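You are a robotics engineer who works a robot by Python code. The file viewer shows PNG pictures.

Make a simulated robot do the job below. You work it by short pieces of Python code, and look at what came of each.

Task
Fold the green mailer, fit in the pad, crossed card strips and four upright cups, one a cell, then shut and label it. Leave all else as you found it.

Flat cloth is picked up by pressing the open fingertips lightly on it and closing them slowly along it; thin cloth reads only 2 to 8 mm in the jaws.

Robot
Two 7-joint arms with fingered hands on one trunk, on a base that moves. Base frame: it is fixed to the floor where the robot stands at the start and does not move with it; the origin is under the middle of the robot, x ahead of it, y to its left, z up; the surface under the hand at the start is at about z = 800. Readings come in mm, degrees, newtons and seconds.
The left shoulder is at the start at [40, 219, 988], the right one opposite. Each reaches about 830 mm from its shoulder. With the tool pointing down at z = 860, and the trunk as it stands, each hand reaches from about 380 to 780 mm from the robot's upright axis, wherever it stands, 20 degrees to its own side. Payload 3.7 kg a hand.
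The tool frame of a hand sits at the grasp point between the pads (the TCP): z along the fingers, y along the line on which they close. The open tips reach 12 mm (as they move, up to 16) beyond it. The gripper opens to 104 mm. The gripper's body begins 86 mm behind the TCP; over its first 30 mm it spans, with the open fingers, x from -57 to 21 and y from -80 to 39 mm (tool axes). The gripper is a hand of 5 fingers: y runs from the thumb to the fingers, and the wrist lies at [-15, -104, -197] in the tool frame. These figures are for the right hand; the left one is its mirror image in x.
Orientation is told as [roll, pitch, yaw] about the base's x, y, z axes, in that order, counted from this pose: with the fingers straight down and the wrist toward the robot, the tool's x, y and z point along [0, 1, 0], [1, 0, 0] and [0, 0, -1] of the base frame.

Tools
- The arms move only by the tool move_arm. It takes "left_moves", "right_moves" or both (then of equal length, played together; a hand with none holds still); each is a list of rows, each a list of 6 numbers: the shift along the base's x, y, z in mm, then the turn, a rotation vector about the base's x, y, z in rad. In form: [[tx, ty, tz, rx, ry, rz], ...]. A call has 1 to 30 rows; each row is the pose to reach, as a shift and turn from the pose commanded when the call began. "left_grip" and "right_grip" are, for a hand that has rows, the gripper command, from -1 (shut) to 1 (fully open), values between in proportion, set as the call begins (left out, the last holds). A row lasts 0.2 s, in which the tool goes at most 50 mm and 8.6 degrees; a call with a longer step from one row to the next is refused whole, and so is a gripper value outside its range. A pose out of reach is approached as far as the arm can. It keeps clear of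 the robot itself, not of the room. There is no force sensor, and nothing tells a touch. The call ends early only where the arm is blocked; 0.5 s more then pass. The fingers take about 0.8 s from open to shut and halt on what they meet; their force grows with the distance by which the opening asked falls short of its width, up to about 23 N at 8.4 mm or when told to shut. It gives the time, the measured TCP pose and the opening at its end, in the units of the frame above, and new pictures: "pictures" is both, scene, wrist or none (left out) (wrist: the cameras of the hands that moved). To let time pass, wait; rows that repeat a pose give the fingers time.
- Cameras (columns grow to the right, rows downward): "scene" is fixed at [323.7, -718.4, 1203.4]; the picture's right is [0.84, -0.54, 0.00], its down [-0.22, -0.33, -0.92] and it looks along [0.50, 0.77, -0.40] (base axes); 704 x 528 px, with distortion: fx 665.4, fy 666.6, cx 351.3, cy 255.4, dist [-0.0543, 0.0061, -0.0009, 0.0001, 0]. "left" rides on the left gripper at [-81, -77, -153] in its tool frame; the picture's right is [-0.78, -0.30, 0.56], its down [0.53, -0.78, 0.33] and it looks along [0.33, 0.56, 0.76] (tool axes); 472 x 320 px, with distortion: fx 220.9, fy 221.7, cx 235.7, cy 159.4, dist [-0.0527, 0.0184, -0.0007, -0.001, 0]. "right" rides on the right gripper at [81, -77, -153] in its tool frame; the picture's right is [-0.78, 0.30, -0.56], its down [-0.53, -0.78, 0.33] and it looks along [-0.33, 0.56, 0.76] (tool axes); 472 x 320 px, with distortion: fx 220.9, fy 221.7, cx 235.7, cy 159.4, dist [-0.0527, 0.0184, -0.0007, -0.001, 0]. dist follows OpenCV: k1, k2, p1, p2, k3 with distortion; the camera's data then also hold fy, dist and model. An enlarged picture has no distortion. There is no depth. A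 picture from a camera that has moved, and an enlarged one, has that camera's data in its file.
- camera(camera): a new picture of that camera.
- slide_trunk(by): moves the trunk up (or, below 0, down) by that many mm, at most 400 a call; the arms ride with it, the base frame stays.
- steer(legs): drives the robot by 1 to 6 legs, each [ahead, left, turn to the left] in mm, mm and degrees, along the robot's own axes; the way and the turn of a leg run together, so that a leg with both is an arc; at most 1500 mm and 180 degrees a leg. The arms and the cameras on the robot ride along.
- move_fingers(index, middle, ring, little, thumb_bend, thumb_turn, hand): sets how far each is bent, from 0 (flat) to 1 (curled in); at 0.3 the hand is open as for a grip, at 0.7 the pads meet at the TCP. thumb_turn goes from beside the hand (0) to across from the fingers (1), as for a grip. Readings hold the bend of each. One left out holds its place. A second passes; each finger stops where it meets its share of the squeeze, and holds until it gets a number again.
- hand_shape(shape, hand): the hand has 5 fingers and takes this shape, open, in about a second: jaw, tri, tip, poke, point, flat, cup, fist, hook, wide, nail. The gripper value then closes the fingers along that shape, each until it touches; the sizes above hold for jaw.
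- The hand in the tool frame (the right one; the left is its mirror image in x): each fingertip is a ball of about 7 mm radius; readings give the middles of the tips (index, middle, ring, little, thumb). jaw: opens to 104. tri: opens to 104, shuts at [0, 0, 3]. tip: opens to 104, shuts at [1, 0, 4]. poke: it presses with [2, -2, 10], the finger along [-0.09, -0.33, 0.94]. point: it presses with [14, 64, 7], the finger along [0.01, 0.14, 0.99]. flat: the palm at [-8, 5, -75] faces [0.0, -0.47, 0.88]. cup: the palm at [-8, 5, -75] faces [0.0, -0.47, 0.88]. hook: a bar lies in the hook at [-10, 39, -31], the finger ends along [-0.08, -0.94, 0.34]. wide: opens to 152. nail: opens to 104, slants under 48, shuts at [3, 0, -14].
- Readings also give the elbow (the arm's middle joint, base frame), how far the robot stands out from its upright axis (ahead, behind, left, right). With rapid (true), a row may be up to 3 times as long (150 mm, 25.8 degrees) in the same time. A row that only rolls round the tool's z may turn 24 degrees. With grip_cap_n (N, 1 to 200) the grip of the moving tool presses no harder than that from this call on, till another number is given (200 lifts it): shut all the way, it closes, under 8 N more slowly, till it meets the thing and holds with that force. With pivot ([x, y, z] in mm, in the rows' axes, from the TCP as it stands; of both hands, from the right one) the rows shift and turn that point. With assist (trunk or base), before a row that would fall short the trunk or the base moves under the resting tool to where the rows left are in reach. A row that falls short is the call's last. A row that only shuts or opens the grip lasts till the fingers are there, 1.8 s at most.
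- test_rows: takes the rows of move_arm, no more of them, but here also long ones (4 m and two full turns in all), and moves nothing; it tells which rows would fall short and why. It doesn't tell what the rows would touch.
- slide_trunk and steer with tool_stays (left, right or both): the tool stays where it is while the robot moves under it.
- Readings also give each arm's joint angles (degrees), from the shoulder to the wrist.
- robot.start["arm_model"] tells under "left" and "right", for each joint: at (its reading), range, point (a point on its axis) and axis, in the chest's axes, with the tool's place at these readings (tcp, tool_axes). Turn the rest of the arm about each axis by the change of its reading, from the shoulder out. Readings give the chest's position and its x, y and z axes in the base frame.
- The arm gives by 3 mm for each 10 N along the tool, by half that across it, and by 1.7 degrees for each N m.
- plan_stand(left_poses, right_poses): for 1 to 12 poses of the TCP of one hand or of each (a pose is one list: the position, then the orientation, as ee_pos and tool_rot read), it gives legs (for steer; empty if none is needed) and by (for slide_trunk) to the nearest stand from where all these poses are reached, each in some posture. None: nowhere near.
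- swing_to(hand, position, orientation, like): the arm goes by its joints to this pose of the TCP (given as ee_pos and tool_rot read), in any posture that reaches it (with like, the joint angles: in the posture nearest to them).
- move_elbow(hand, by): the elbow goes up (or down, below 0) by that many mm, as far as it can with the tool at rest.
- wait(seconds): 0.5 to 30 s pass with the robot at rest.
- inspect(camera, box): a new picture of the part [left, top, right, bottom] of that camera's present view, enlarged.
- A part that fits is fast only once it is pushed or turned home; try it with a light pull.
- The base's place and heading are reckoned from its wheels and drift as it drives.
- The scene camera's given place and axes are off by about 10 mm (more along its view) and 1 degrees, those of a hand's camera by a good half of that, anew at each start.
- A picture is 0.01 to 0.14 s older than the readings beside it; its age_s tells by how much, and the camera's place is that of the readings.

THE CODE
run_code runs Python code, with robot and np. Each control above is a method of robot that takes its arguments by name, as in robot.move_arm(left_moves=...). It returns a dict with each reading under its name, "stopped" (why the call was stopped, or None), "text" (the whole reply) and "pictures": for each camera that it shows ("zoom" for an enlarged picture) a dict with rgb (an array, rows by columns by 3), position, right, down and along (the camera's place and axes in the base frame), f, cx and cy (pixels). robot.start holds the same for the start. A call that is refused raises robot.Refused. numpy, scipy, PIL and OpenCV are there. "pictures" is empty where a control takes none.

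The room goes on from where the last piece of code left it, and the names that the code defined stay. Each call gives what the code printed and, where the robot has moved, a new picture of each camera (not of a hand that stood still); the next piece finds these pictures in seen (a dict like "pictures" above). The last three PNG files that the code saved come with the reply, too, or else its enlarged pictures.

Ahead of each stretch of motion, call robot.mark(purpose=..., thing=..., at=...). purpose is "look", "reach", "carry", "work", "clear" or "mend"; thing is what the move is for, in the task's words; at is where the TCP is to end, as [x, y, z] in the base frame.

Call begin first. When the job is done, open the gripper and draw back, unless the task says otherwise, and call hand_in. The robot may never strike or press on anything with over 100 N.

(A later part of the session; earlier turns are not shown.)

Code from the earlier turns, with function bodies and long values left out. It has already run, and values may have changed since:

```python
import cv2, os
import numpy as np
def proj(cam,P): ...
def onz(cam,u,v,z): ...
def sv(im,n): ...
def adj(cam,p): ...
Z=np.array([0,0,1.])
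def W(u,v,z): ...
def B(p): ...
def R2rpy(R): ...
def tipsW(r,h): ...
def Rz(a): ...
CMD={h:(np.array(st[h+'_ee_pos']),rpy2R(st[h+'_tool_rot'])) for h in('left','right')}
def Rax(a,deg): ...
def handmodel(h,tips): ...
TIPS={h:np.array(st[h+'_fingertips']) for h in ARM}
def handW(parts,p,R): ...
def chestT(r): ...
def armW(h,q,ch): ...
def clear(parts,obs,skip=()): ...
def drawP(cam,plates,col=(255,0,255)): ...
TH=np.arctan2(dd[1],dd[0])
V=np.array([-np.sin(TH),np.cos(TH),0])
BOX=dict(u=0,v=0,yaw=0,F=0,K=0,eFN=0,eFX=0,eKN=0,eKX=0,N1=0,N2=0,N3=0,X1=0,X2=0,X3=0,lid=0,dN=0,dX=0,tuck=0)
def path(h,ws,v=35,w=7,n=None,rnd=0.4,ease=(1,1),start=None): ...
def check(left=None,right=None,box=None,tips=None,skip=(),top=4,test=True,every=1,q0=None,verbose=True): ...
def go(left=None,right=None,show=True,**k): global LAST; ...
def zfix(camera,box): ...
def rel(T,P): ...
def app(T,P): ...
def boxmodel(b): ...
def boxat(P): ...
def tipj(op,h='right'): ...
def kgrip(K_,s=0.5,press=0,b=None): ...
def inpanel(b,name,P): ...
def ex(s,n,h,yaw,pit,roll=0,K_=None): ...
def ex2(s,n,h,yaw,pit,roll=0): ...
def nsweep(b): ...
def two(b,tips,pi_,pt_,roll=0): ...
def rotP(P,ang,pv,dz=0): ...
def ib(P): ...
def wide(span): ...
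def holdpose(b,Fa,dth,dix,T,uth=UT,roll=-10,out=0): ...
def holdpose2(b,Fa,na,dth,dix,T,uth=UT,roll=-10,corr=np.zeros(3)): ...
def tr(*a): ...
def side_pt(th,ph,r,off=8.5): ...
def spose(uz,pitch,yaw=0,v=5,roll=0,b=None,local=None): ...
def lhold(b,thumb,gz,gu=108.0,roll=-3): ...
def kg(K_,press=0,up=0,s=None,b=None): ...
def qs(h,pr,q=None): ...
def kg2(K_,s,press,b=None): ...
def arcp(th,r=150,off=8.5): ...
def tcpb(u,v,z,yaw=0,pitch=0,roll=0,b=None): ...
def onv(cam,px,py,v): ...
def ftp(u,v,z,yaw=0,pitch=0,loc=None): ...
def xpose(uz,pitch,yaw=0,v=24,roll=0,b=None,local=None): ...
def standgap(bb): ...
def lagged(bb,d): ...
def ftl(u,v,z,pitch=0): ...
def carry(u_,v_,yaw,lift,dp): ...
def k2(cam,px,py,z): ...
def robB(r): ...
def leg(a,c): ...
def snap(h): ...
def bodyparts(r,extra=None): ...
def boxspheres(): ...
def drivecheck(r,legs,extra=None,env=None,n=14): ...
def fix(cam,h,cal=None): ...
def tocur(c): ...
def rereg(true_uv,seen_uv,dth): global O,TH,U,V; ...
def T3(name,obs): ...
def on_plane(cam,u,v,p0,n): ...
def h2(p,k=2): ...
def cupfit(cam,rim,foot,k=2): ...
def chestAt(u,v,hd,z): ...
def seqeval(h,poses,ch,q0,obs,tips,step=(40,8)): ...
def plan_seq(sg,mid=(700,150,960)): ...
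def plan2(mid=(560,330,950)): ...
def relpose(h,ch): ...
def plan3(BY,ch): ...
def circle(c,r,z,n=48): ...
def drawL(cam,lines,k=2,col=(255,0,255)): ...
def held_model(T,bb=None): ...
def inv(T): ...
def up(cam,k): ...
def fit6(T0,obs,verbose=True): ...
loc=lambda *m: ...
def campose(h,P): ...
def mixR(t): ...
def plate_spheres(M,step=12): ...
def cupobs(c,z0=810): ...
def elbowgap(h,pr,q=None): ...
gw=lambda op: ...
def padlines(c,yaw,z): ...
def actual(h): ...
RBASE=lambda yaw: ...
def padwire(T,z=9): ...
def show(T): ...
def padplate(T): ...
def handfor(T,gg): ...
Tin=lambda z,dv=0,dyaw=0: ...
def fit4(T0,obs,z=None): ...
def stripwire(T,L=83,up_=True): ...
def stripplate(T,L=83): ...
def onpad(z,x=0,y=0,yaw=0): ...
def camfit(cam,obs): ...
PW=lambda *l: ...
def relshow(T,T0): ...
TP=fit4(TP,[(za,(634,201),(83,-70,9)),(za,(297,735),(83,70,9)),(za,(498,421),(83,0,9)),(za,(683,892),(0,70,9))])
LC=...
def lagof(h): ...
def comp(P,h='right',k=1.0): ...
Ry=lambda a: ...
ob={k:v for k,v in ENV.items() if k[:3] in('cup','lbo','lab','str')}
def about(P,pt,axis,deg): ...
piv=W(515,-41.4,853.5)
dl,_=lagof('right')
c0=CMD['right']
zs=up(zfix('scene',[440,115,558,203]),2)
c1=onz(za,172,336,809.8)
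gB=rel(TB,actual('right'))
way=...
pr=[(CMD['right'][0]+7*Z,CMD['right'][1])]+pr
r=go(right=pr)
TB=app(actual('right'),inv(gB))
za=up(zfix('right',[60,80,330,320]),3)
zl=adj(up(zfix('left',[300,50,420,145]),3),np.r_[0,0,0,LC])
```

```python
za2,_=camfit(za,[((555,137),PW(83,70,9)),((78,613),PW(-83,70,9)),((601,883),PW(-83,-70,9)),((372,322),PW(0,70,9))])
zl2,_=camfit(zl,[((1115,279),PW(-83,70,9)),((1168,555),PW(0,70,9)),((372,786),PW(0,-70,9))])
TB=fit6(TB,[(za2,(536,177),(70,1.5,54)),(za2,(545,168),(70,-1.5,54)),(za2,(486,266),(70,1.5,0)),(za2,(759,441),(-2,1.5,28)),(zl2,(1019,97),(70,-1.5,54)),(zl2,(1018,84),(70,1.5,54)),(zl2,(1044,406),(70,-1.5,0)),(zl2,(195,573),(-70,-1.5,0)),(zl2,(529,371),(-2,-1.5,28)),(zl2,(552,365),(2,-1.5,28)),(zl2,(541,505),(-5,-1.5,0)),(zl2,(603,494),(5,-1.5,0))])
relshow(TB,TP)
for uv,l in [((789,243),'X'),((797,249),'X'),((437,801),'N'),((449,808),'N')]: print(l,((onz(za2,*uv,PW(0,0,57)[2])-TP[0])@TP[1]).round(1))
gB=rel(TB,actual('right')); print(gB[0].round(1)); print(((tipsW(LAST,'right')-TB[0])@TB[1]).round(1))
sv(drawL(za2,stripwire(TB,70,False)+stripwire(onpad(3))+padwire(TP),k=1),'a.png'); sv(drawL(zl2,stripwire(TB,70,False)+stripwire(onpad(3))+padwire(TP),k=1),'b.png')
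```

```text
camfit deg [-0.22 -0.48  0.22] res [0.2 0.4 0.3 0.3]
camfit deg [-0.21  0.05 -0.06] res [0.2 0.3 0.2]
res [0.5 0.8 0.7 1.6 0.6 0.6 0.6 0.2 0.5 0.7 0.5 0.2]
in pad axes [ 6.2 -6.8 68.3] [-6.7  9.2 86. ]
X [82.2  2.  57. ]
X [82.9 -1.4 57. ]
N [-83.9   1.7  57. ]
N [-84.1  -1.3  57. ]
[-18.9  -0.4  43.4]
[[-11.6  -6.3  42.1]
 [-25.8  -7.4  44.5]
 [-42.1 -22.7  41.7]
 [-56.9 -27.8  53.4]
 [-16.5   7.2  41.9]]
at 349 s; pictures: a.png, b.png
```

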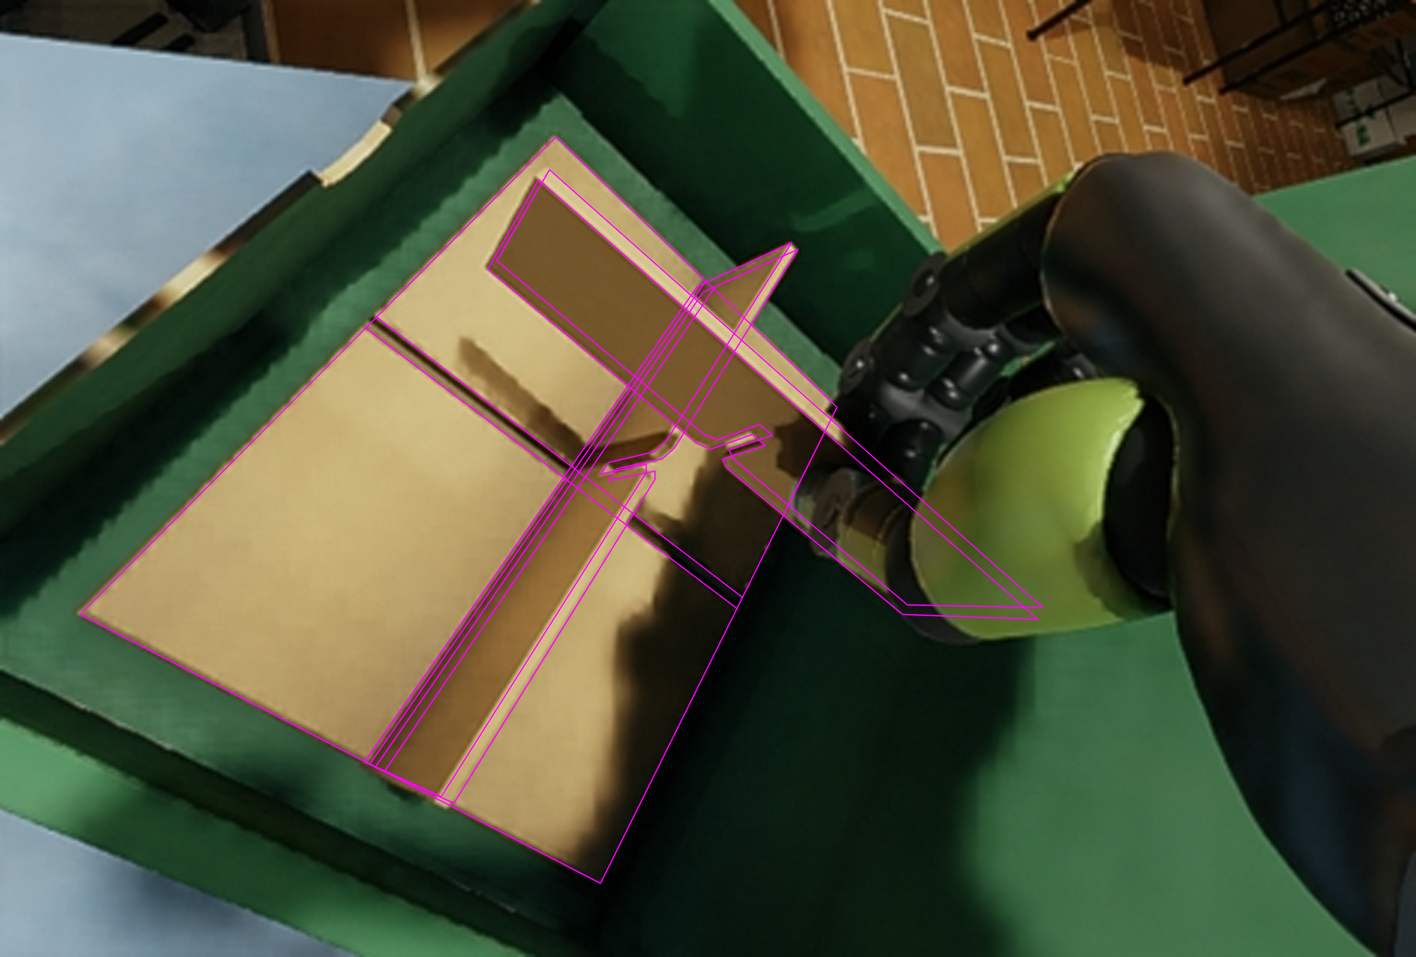

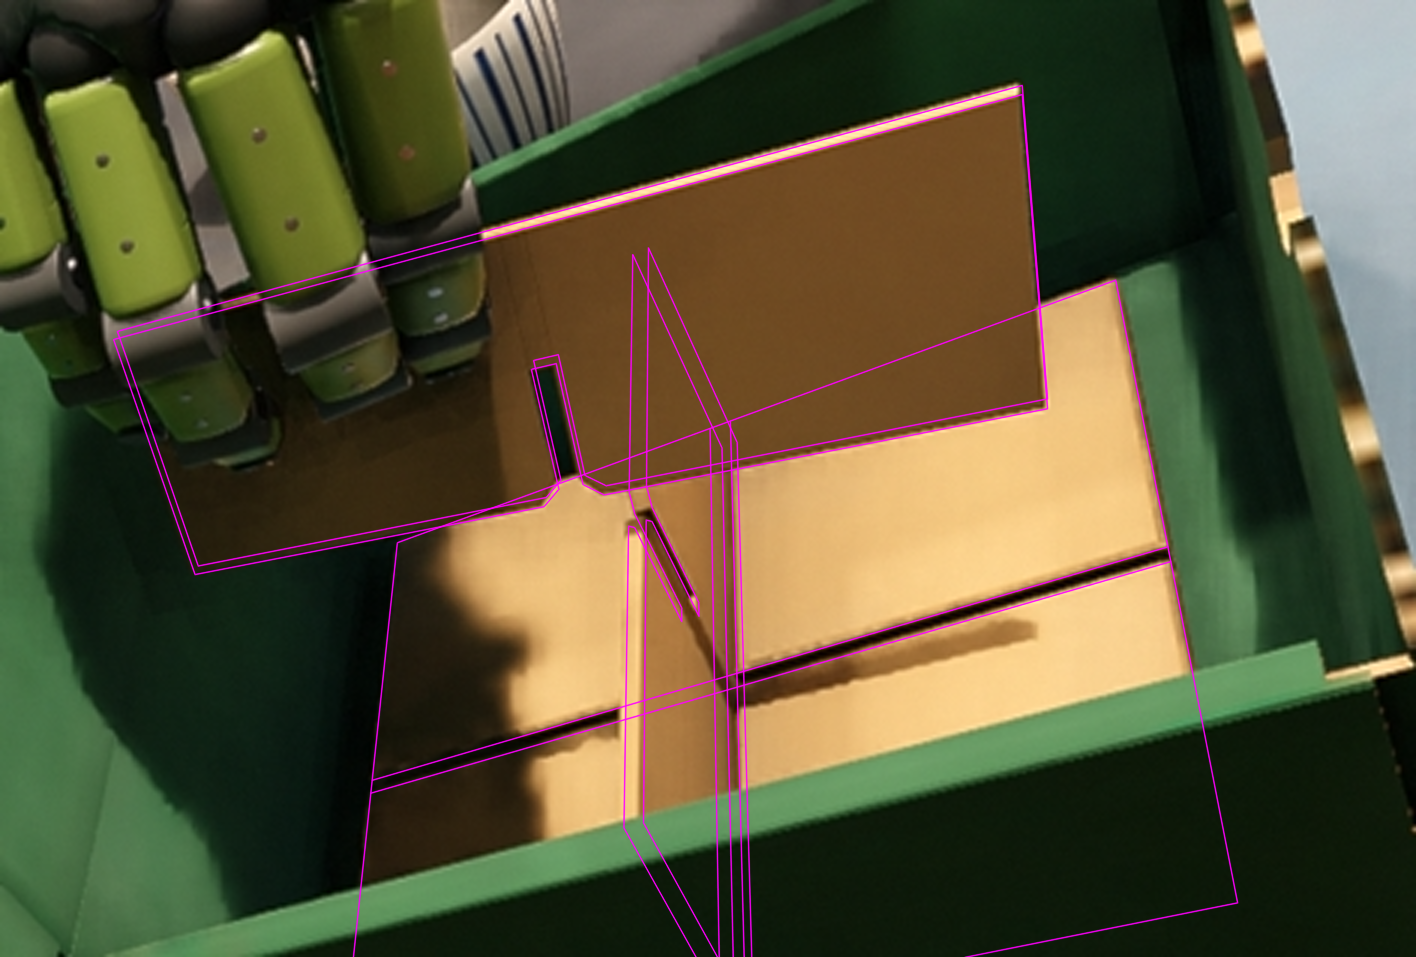

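```python
def onB(z,x=0,y=0,lean=0): T=onpad(z,x,y,90); return (T[0],T[1]@Ry(lean))
for z in (62,30,3):
    for lean in (0,3):
        P=handfor(onB(z,0,0,lean),gB); wl,q=check(right=path('right',[P]),box=BOX,test=False,verbose=False)
        wr=P[0]+P[1]@np.array([-15,-104.5,-197.2]); print(z,lean,ib(wr),R2rpy(Rz(-np.degrees(TH))@P[1]).round(1),[w[:3] for w in wl if w[1][2:] in('wrist','fore','palm','little')][:3],q['right'].round())
def drawS(cam,parts,col=(255,0,255)):
    im=cam['rgb'].copy()
    for S in parts.values():
        for s in S:
            d=(s[:3]-cam['position'])@cam['along']
            if d>30: p=proj(cam,s[:3]); cv2.circle(im,(int(p[0]),int(p[1])),int(s[3]*cam['f']/d),col,1)
    c=dict(cam); c['rgb']=im; return c
zs=up(zfix('scene',[280,0,500,165]),2); A_=actual('right')
parts={k:v for k,v in handW(handmodel('right',TIPS['right']),*A_).items() if k in('wrist','cam')}; parts['fore']=armW('right',np.array(LAST['right_joint angles']),chestT(LAST))['fore'][-3:]
sv(drawP(drawS(zs,parts),{k:v for k,v in boxmodel(BOX).items() if k in('lid','tuck','dN')},(0,255,255))['rgb'],'a.png')
LU=up(snap('left'),2.5); sv(drawP(LU,{k:v for k,v in boxmodel(BOX).items() if k in('lid','tuck','dN')},(0,255,255))['rgb'],'b.png')
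```

```text
62 0 [-84.3 -52.8 314.5] [-0.2  5.4 52.6] [(11.4, 'r:fore', 'tuck'), (11.4, 'r:wrist', 'tuck'), (18.8, 'r:wrist', 'lid')] [ 51.  40. -45.  91.  88. -89. -59.]
62 3 [-84.5 -39.7 316.6] [-3.1  5.8 52.3] [(24.6, 'r:fore', 'tuck'), (24.7, 'r:wrist', 'tuck'), (28.9, 'r:wrist', 'lid')] [ 49.  42. -44.  95.  86. -87. -58.]
30 0 [-84.3 -52.8 282.5] [-0.2  5.4 52.6] [(9.4, 'r:fore', 'tuck'), (9.4, 'r:wrist', 'tuck'), (12.7, 'r:wrist', 'lid')] [ 48.  39. -46.  89.  86. -87. -62.]
30 3 [-84.5 -39.7 284.6] [-3.1  5.8 52.3] [(22.6, 'r:wrist', 'tuck'), (22.7, 'r:fore', 'tuck'), (24.9, 'r:wrist', 'lid')] [ 46.  41. -45.  93.  84. -84. -61.]
3 0 [-84.3 -52.8 255.5] [-0.2  5.4 52.6] [(7.7, 'r:fore', 'tuck'), (7.7, 'r:wrist', 'tuck'), (7.8, 'r:fore', 'lid')] [ 45.  39. -47.  87.  84. -84. -64.]
3 3 [-84.5 -39.7 257.6] [-3.1  5.8 52.3] [(20.9, 'r:fore', 'tuck'), (20.9, 'r:wrist', 'tuck'), (21.1, 'r:fore', 'lid')] [ 44.  40. -46.  91.  83. -82. -64.]
at 349 s; pictures: a.png, b.png
```

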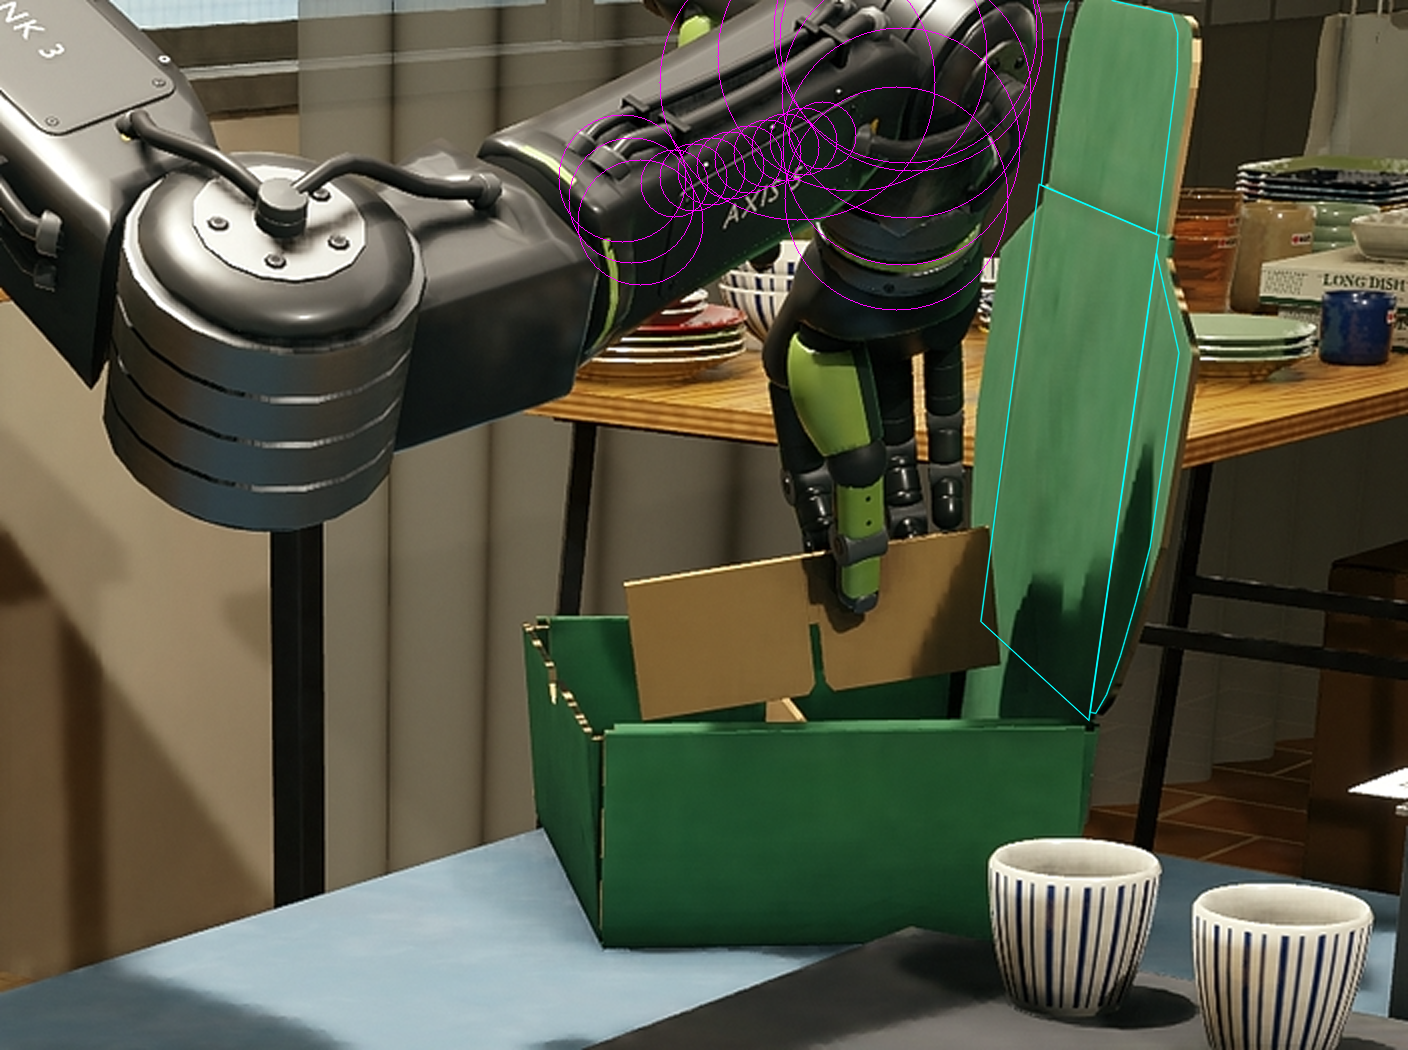

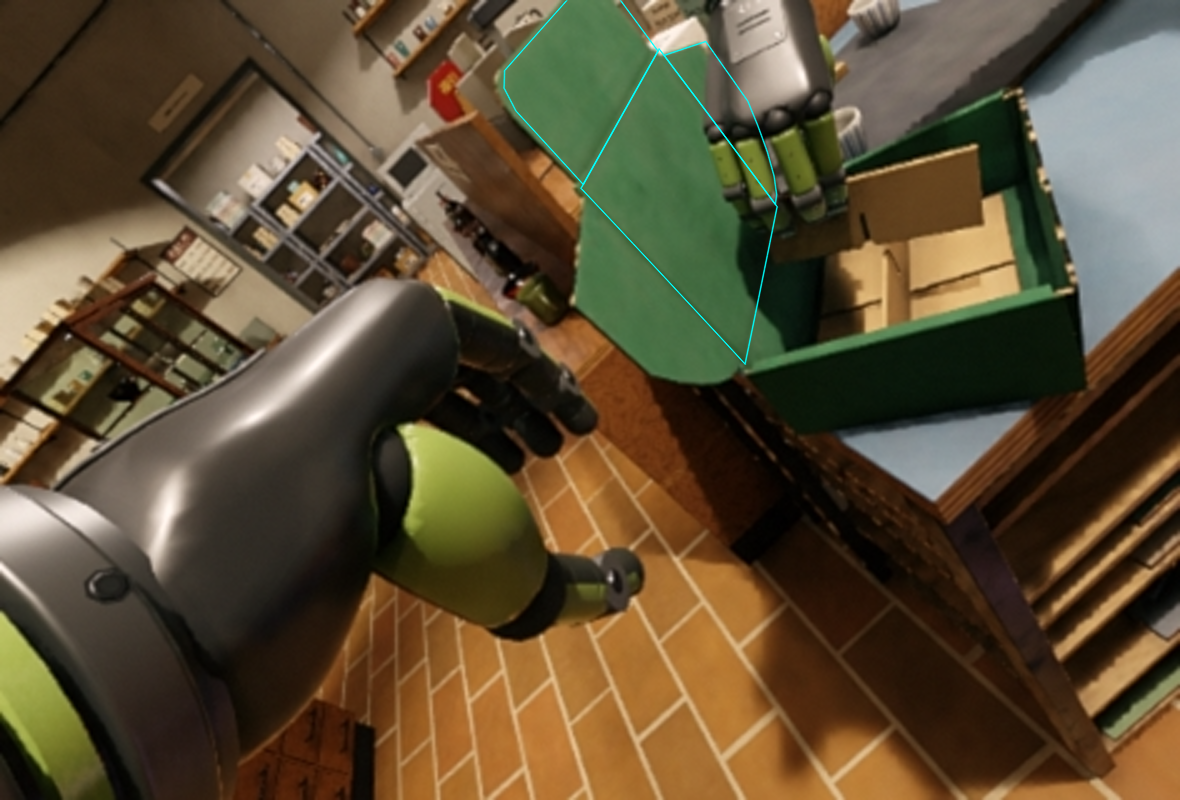

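```python
pr=path('right',[comp(handfor(onB(63,-0.4,0,2.0),gB))],v=8,w=3.5)
robot.mark(purpose='work',thing='card strip',at=[float(x) for x in handfor(onB(3),gB)[0]])
r=go(right=pr); print(r['right_fingertips'])
TB=app(actual('right'),inv(gB)); relshow(TB,TP)
def lookB():
    global za,zl
    za=up(zfix('right',[60,80,330,320]),3); zl=adj(up(zfix('left',[300,50,420,145]),3),np.r_[0,0,0,LC])
    sv(drawL(za,stripwire(TB,70,False)+padwire(TP)[:1],k=1),'a.png'); sv(drawL(zl,stripwire(TB,70,False)+padwire(TP)[:1],k=1),'b.png')
    sv(up(zfix('scene',[330,0,500,150]),2)['rgb'],'c.png')
lookB()
```

```text
t 351.5 stopped: None robot [996.8, 897.5, -27.1] chest [1002.1, 895.8, 1192.8]
  right B [792.  317.3 909.1] rpyB [-2.   5.4 52.5] open 0.1 q [50, 41, -44, 94, 87, -88, -58] elbowB [ 466.  308. 1043.]
   right lag [0.7 0.1 2.3] deg 0.2 tipsB [[791.2, 326.6, 907.6], [801.7, 317.1, 910.4], [824.1, 315.9, 908.2], [837.7, 308.8, 920.4], [784.8, 313.8, 907.5]]
[[6.3, 7.0, 0.6], [-7.9, 5.6, -1.6], [-26.4, 18.4, 0.1], [-41.9, 19.9, -11.8], [3.6, -7.0, 2.1]]
in pad axes [-1.  -0.8 63.8] [-0.2  1.8 90.1]
at 352 s; pictures: scene, right, a.png, b.png, c.png
```

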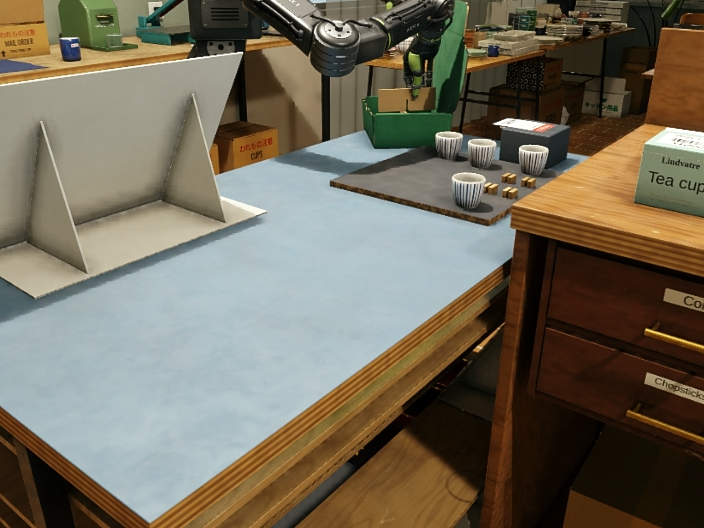

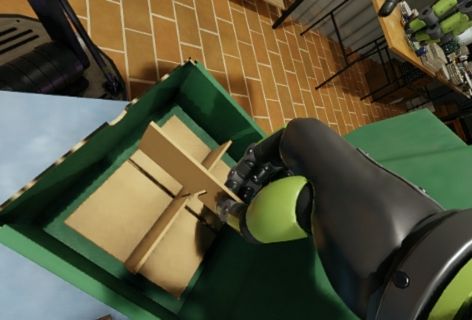

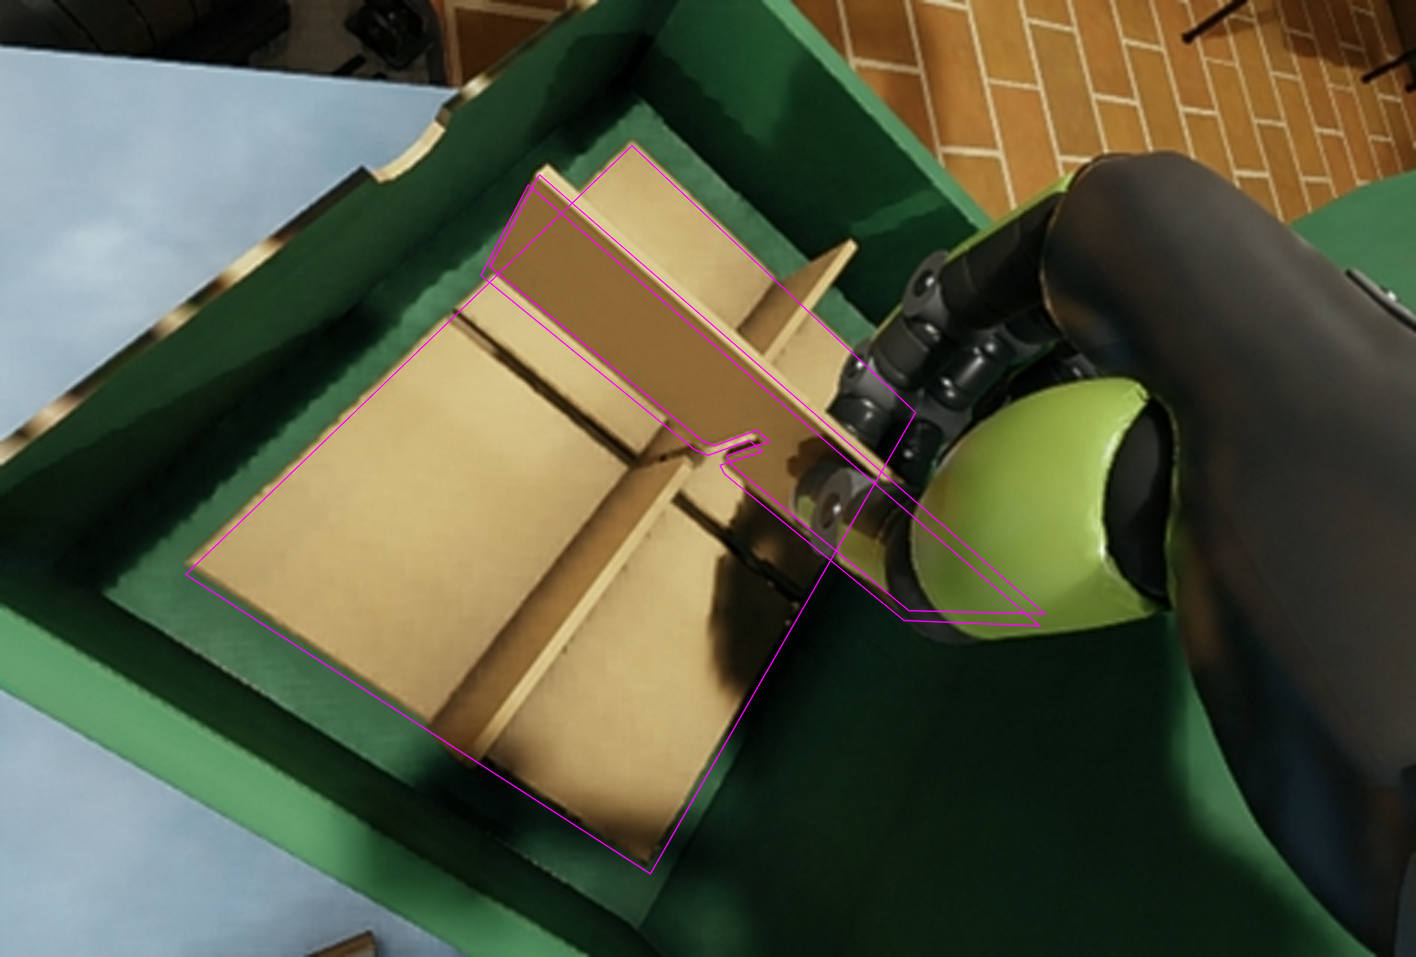

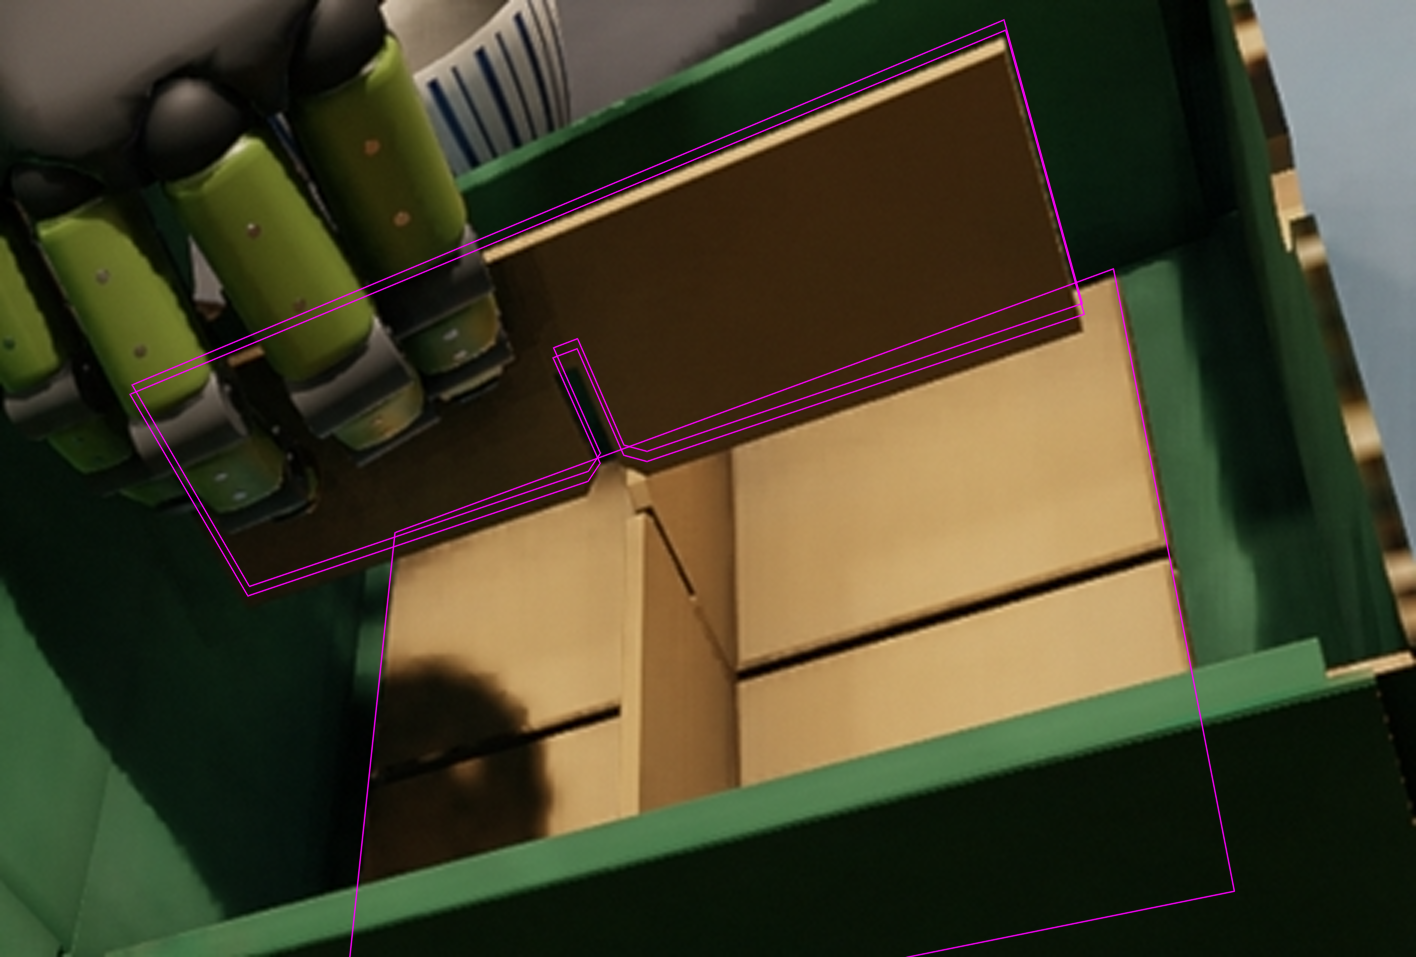

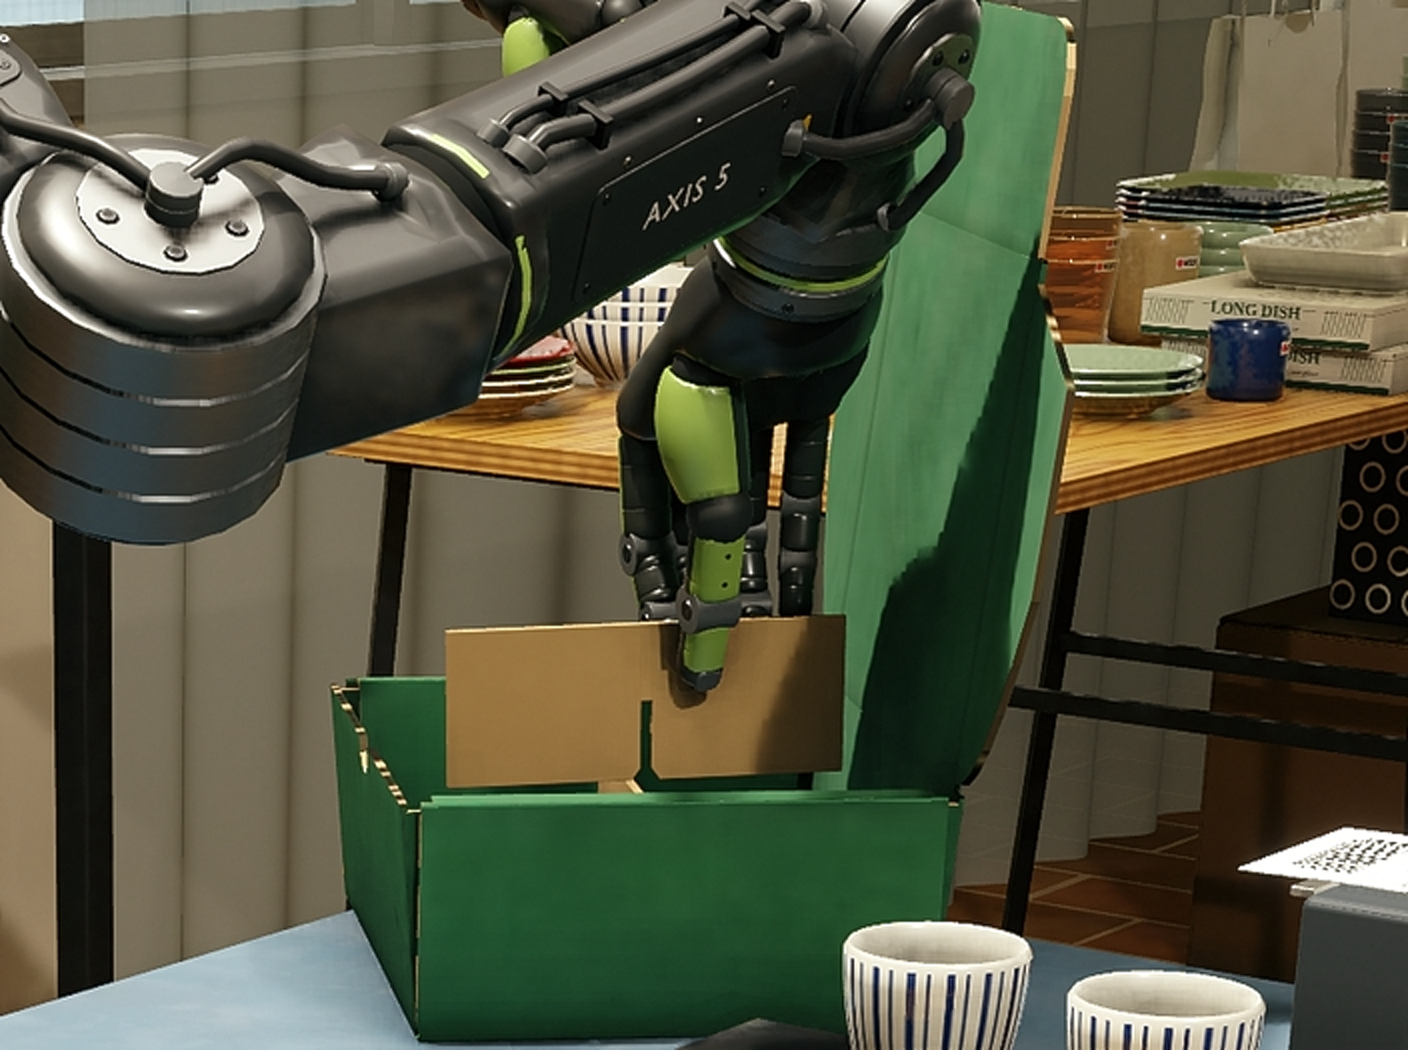

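```python
za2,_=camfit(za,[((631,141),PW(83,70,9)),((185,565),PW(-83,70,9)),((453,313),PW(0,70,9)),((646,866),PW(-83,-70,9))])
zl2,_=camfit(zl,[((1114,278),PW(-83,70,9)),((1168,553),PW(0,70,9)),((372,779),PW(0,-70,9))])
TB=fit6(TB,[(za2,(536,176),(70,1.5,54)),(za2,(546,166),(70,-1.5,54)),(za2,(486,266),(70,1.5,0)),(zl2,(1003,50),(70,-1.5,54)),(zl2,(1002,38),(70,1.5,54)),(zl2,(1082,329),(70,-1.5,0)),(zl2,(588,494),(-5,-1.5,0)),(zl2,(646,474),(5,-1.5,0)),(za2,(893,488),(-33,0,54))][:-1])
relshow(TB,TP)
sv(drawL(za2,stripwire(TB,70,False)+stripwire(onpad(3))+padwire(TP)[:1],k=1),'a.png'); sv(drawL(zl2,stripwire(TB,70,False)+stripwire(onpad(3))+padwire(TP)[:1],k=1),'b.png')
```

```text
camfit deg [-0.4  -0.14  0.2 ] res [0.7 0.1 0.8 0.3]
camfit deg [-0.09  0.27  0.15] res [0.5 0.2 0.7]
res [0.3 0.5 0.3 0.5 0.3 0.3 0.1 0.1]
in pad axes [-0.  -1.4 63.2] [ 0.   1.6 89.9]
at 352 s; pictures: a.png, b.png
```

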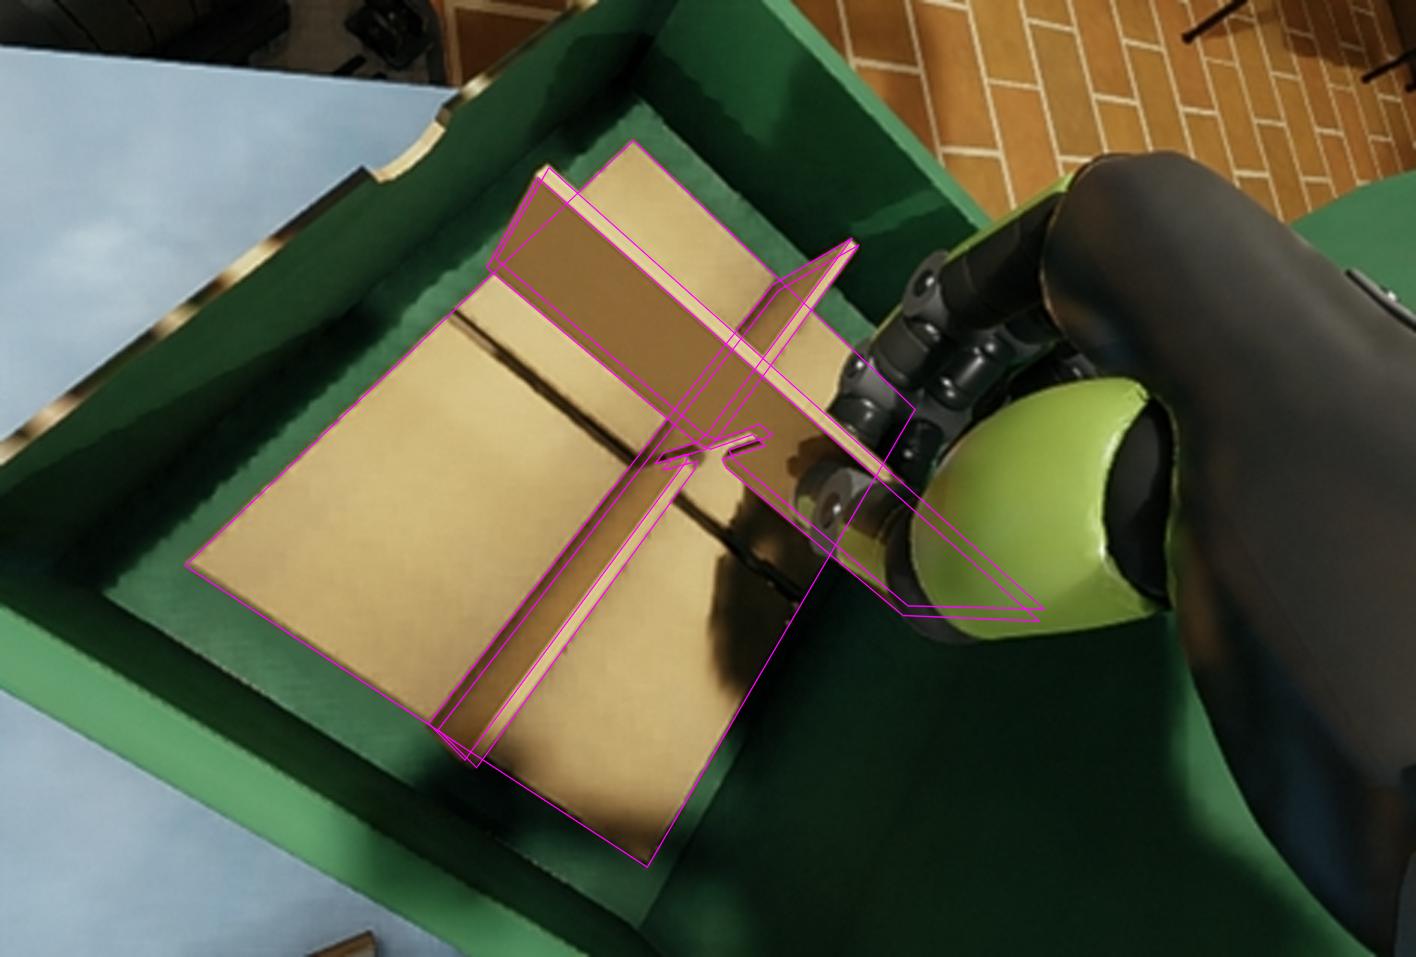

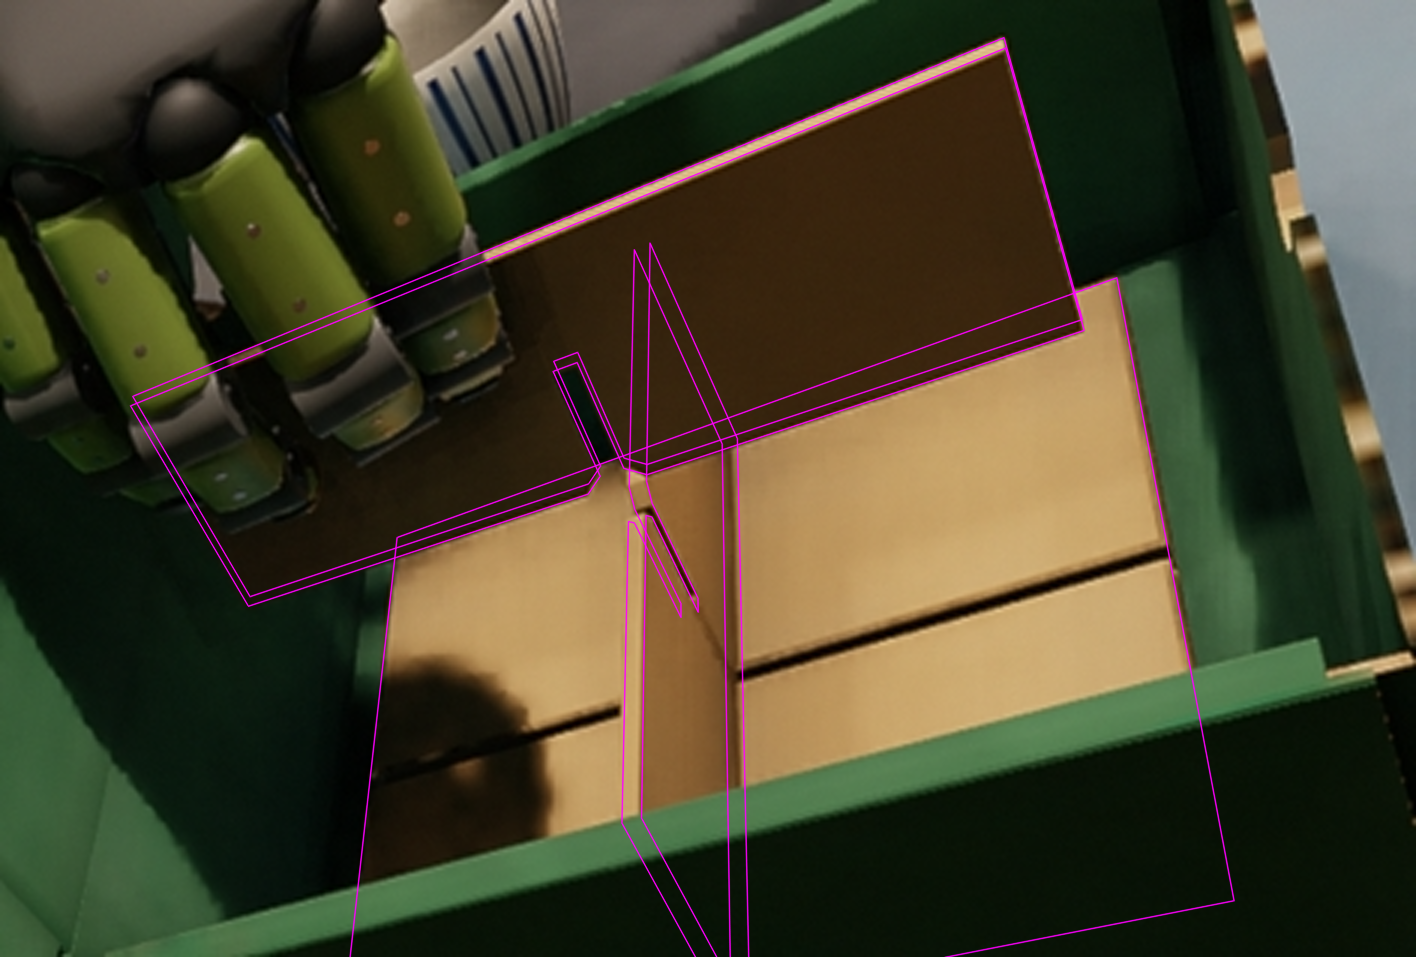

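```python
gC=rel(TB,CMD['right'])     # commanded hand pose relative to where the strip really is
pr=[handfor(onB(z,-0.4,y,l),gC) for z,y,l in((60,-0.5,1.5),(54,0,1.3),(46,0,1.0),(38,0,0.8),(31,0,0.6),(25,0,0.5),(19,0,0.5),(15,0,0.5))]
gB=rel(TB,actual('right'))
r=go(right=pr); print(r['right_fingertips'])
TB=app(actual('right'),inv(gB)); relshow(TB,TP)
lookB()
```

```text
t 353.5 stopped: None robot [996.8, 897.5, -27.1] chest [1002.0, 895.8, 1192.8]
  right B [792.4 317.9 858.2] rpyB [-0.9  5.1 52.5] open 0.1 q [46, 40, -46, 90, 85, -84, -63] elbowB [ 464.  320. 1025.]
   right lag [ 1.7  0.5 -0.1] deg 0.3 tipsB [[791.6, 327.2, 856.9], [802.1, 317.7, 859.4], [824.5, 316.4, 856.9], [838.2, 309.1, 868.8], [785.2, 314.4, 856.7]]
[[6.3, 7.0, 0.6], [-7.9, 5.6, -1.6], [-26.4, 18.4, 0.1], [-41.9, 19.9, -11.8], [3.6, -7.0, 2.1]]
in pad axes [ 0.8 -0.3 12.7] [-0.1  0.5 89.8]
at 354 s; pictures: scene, right, a.png, b.png, c.png
```

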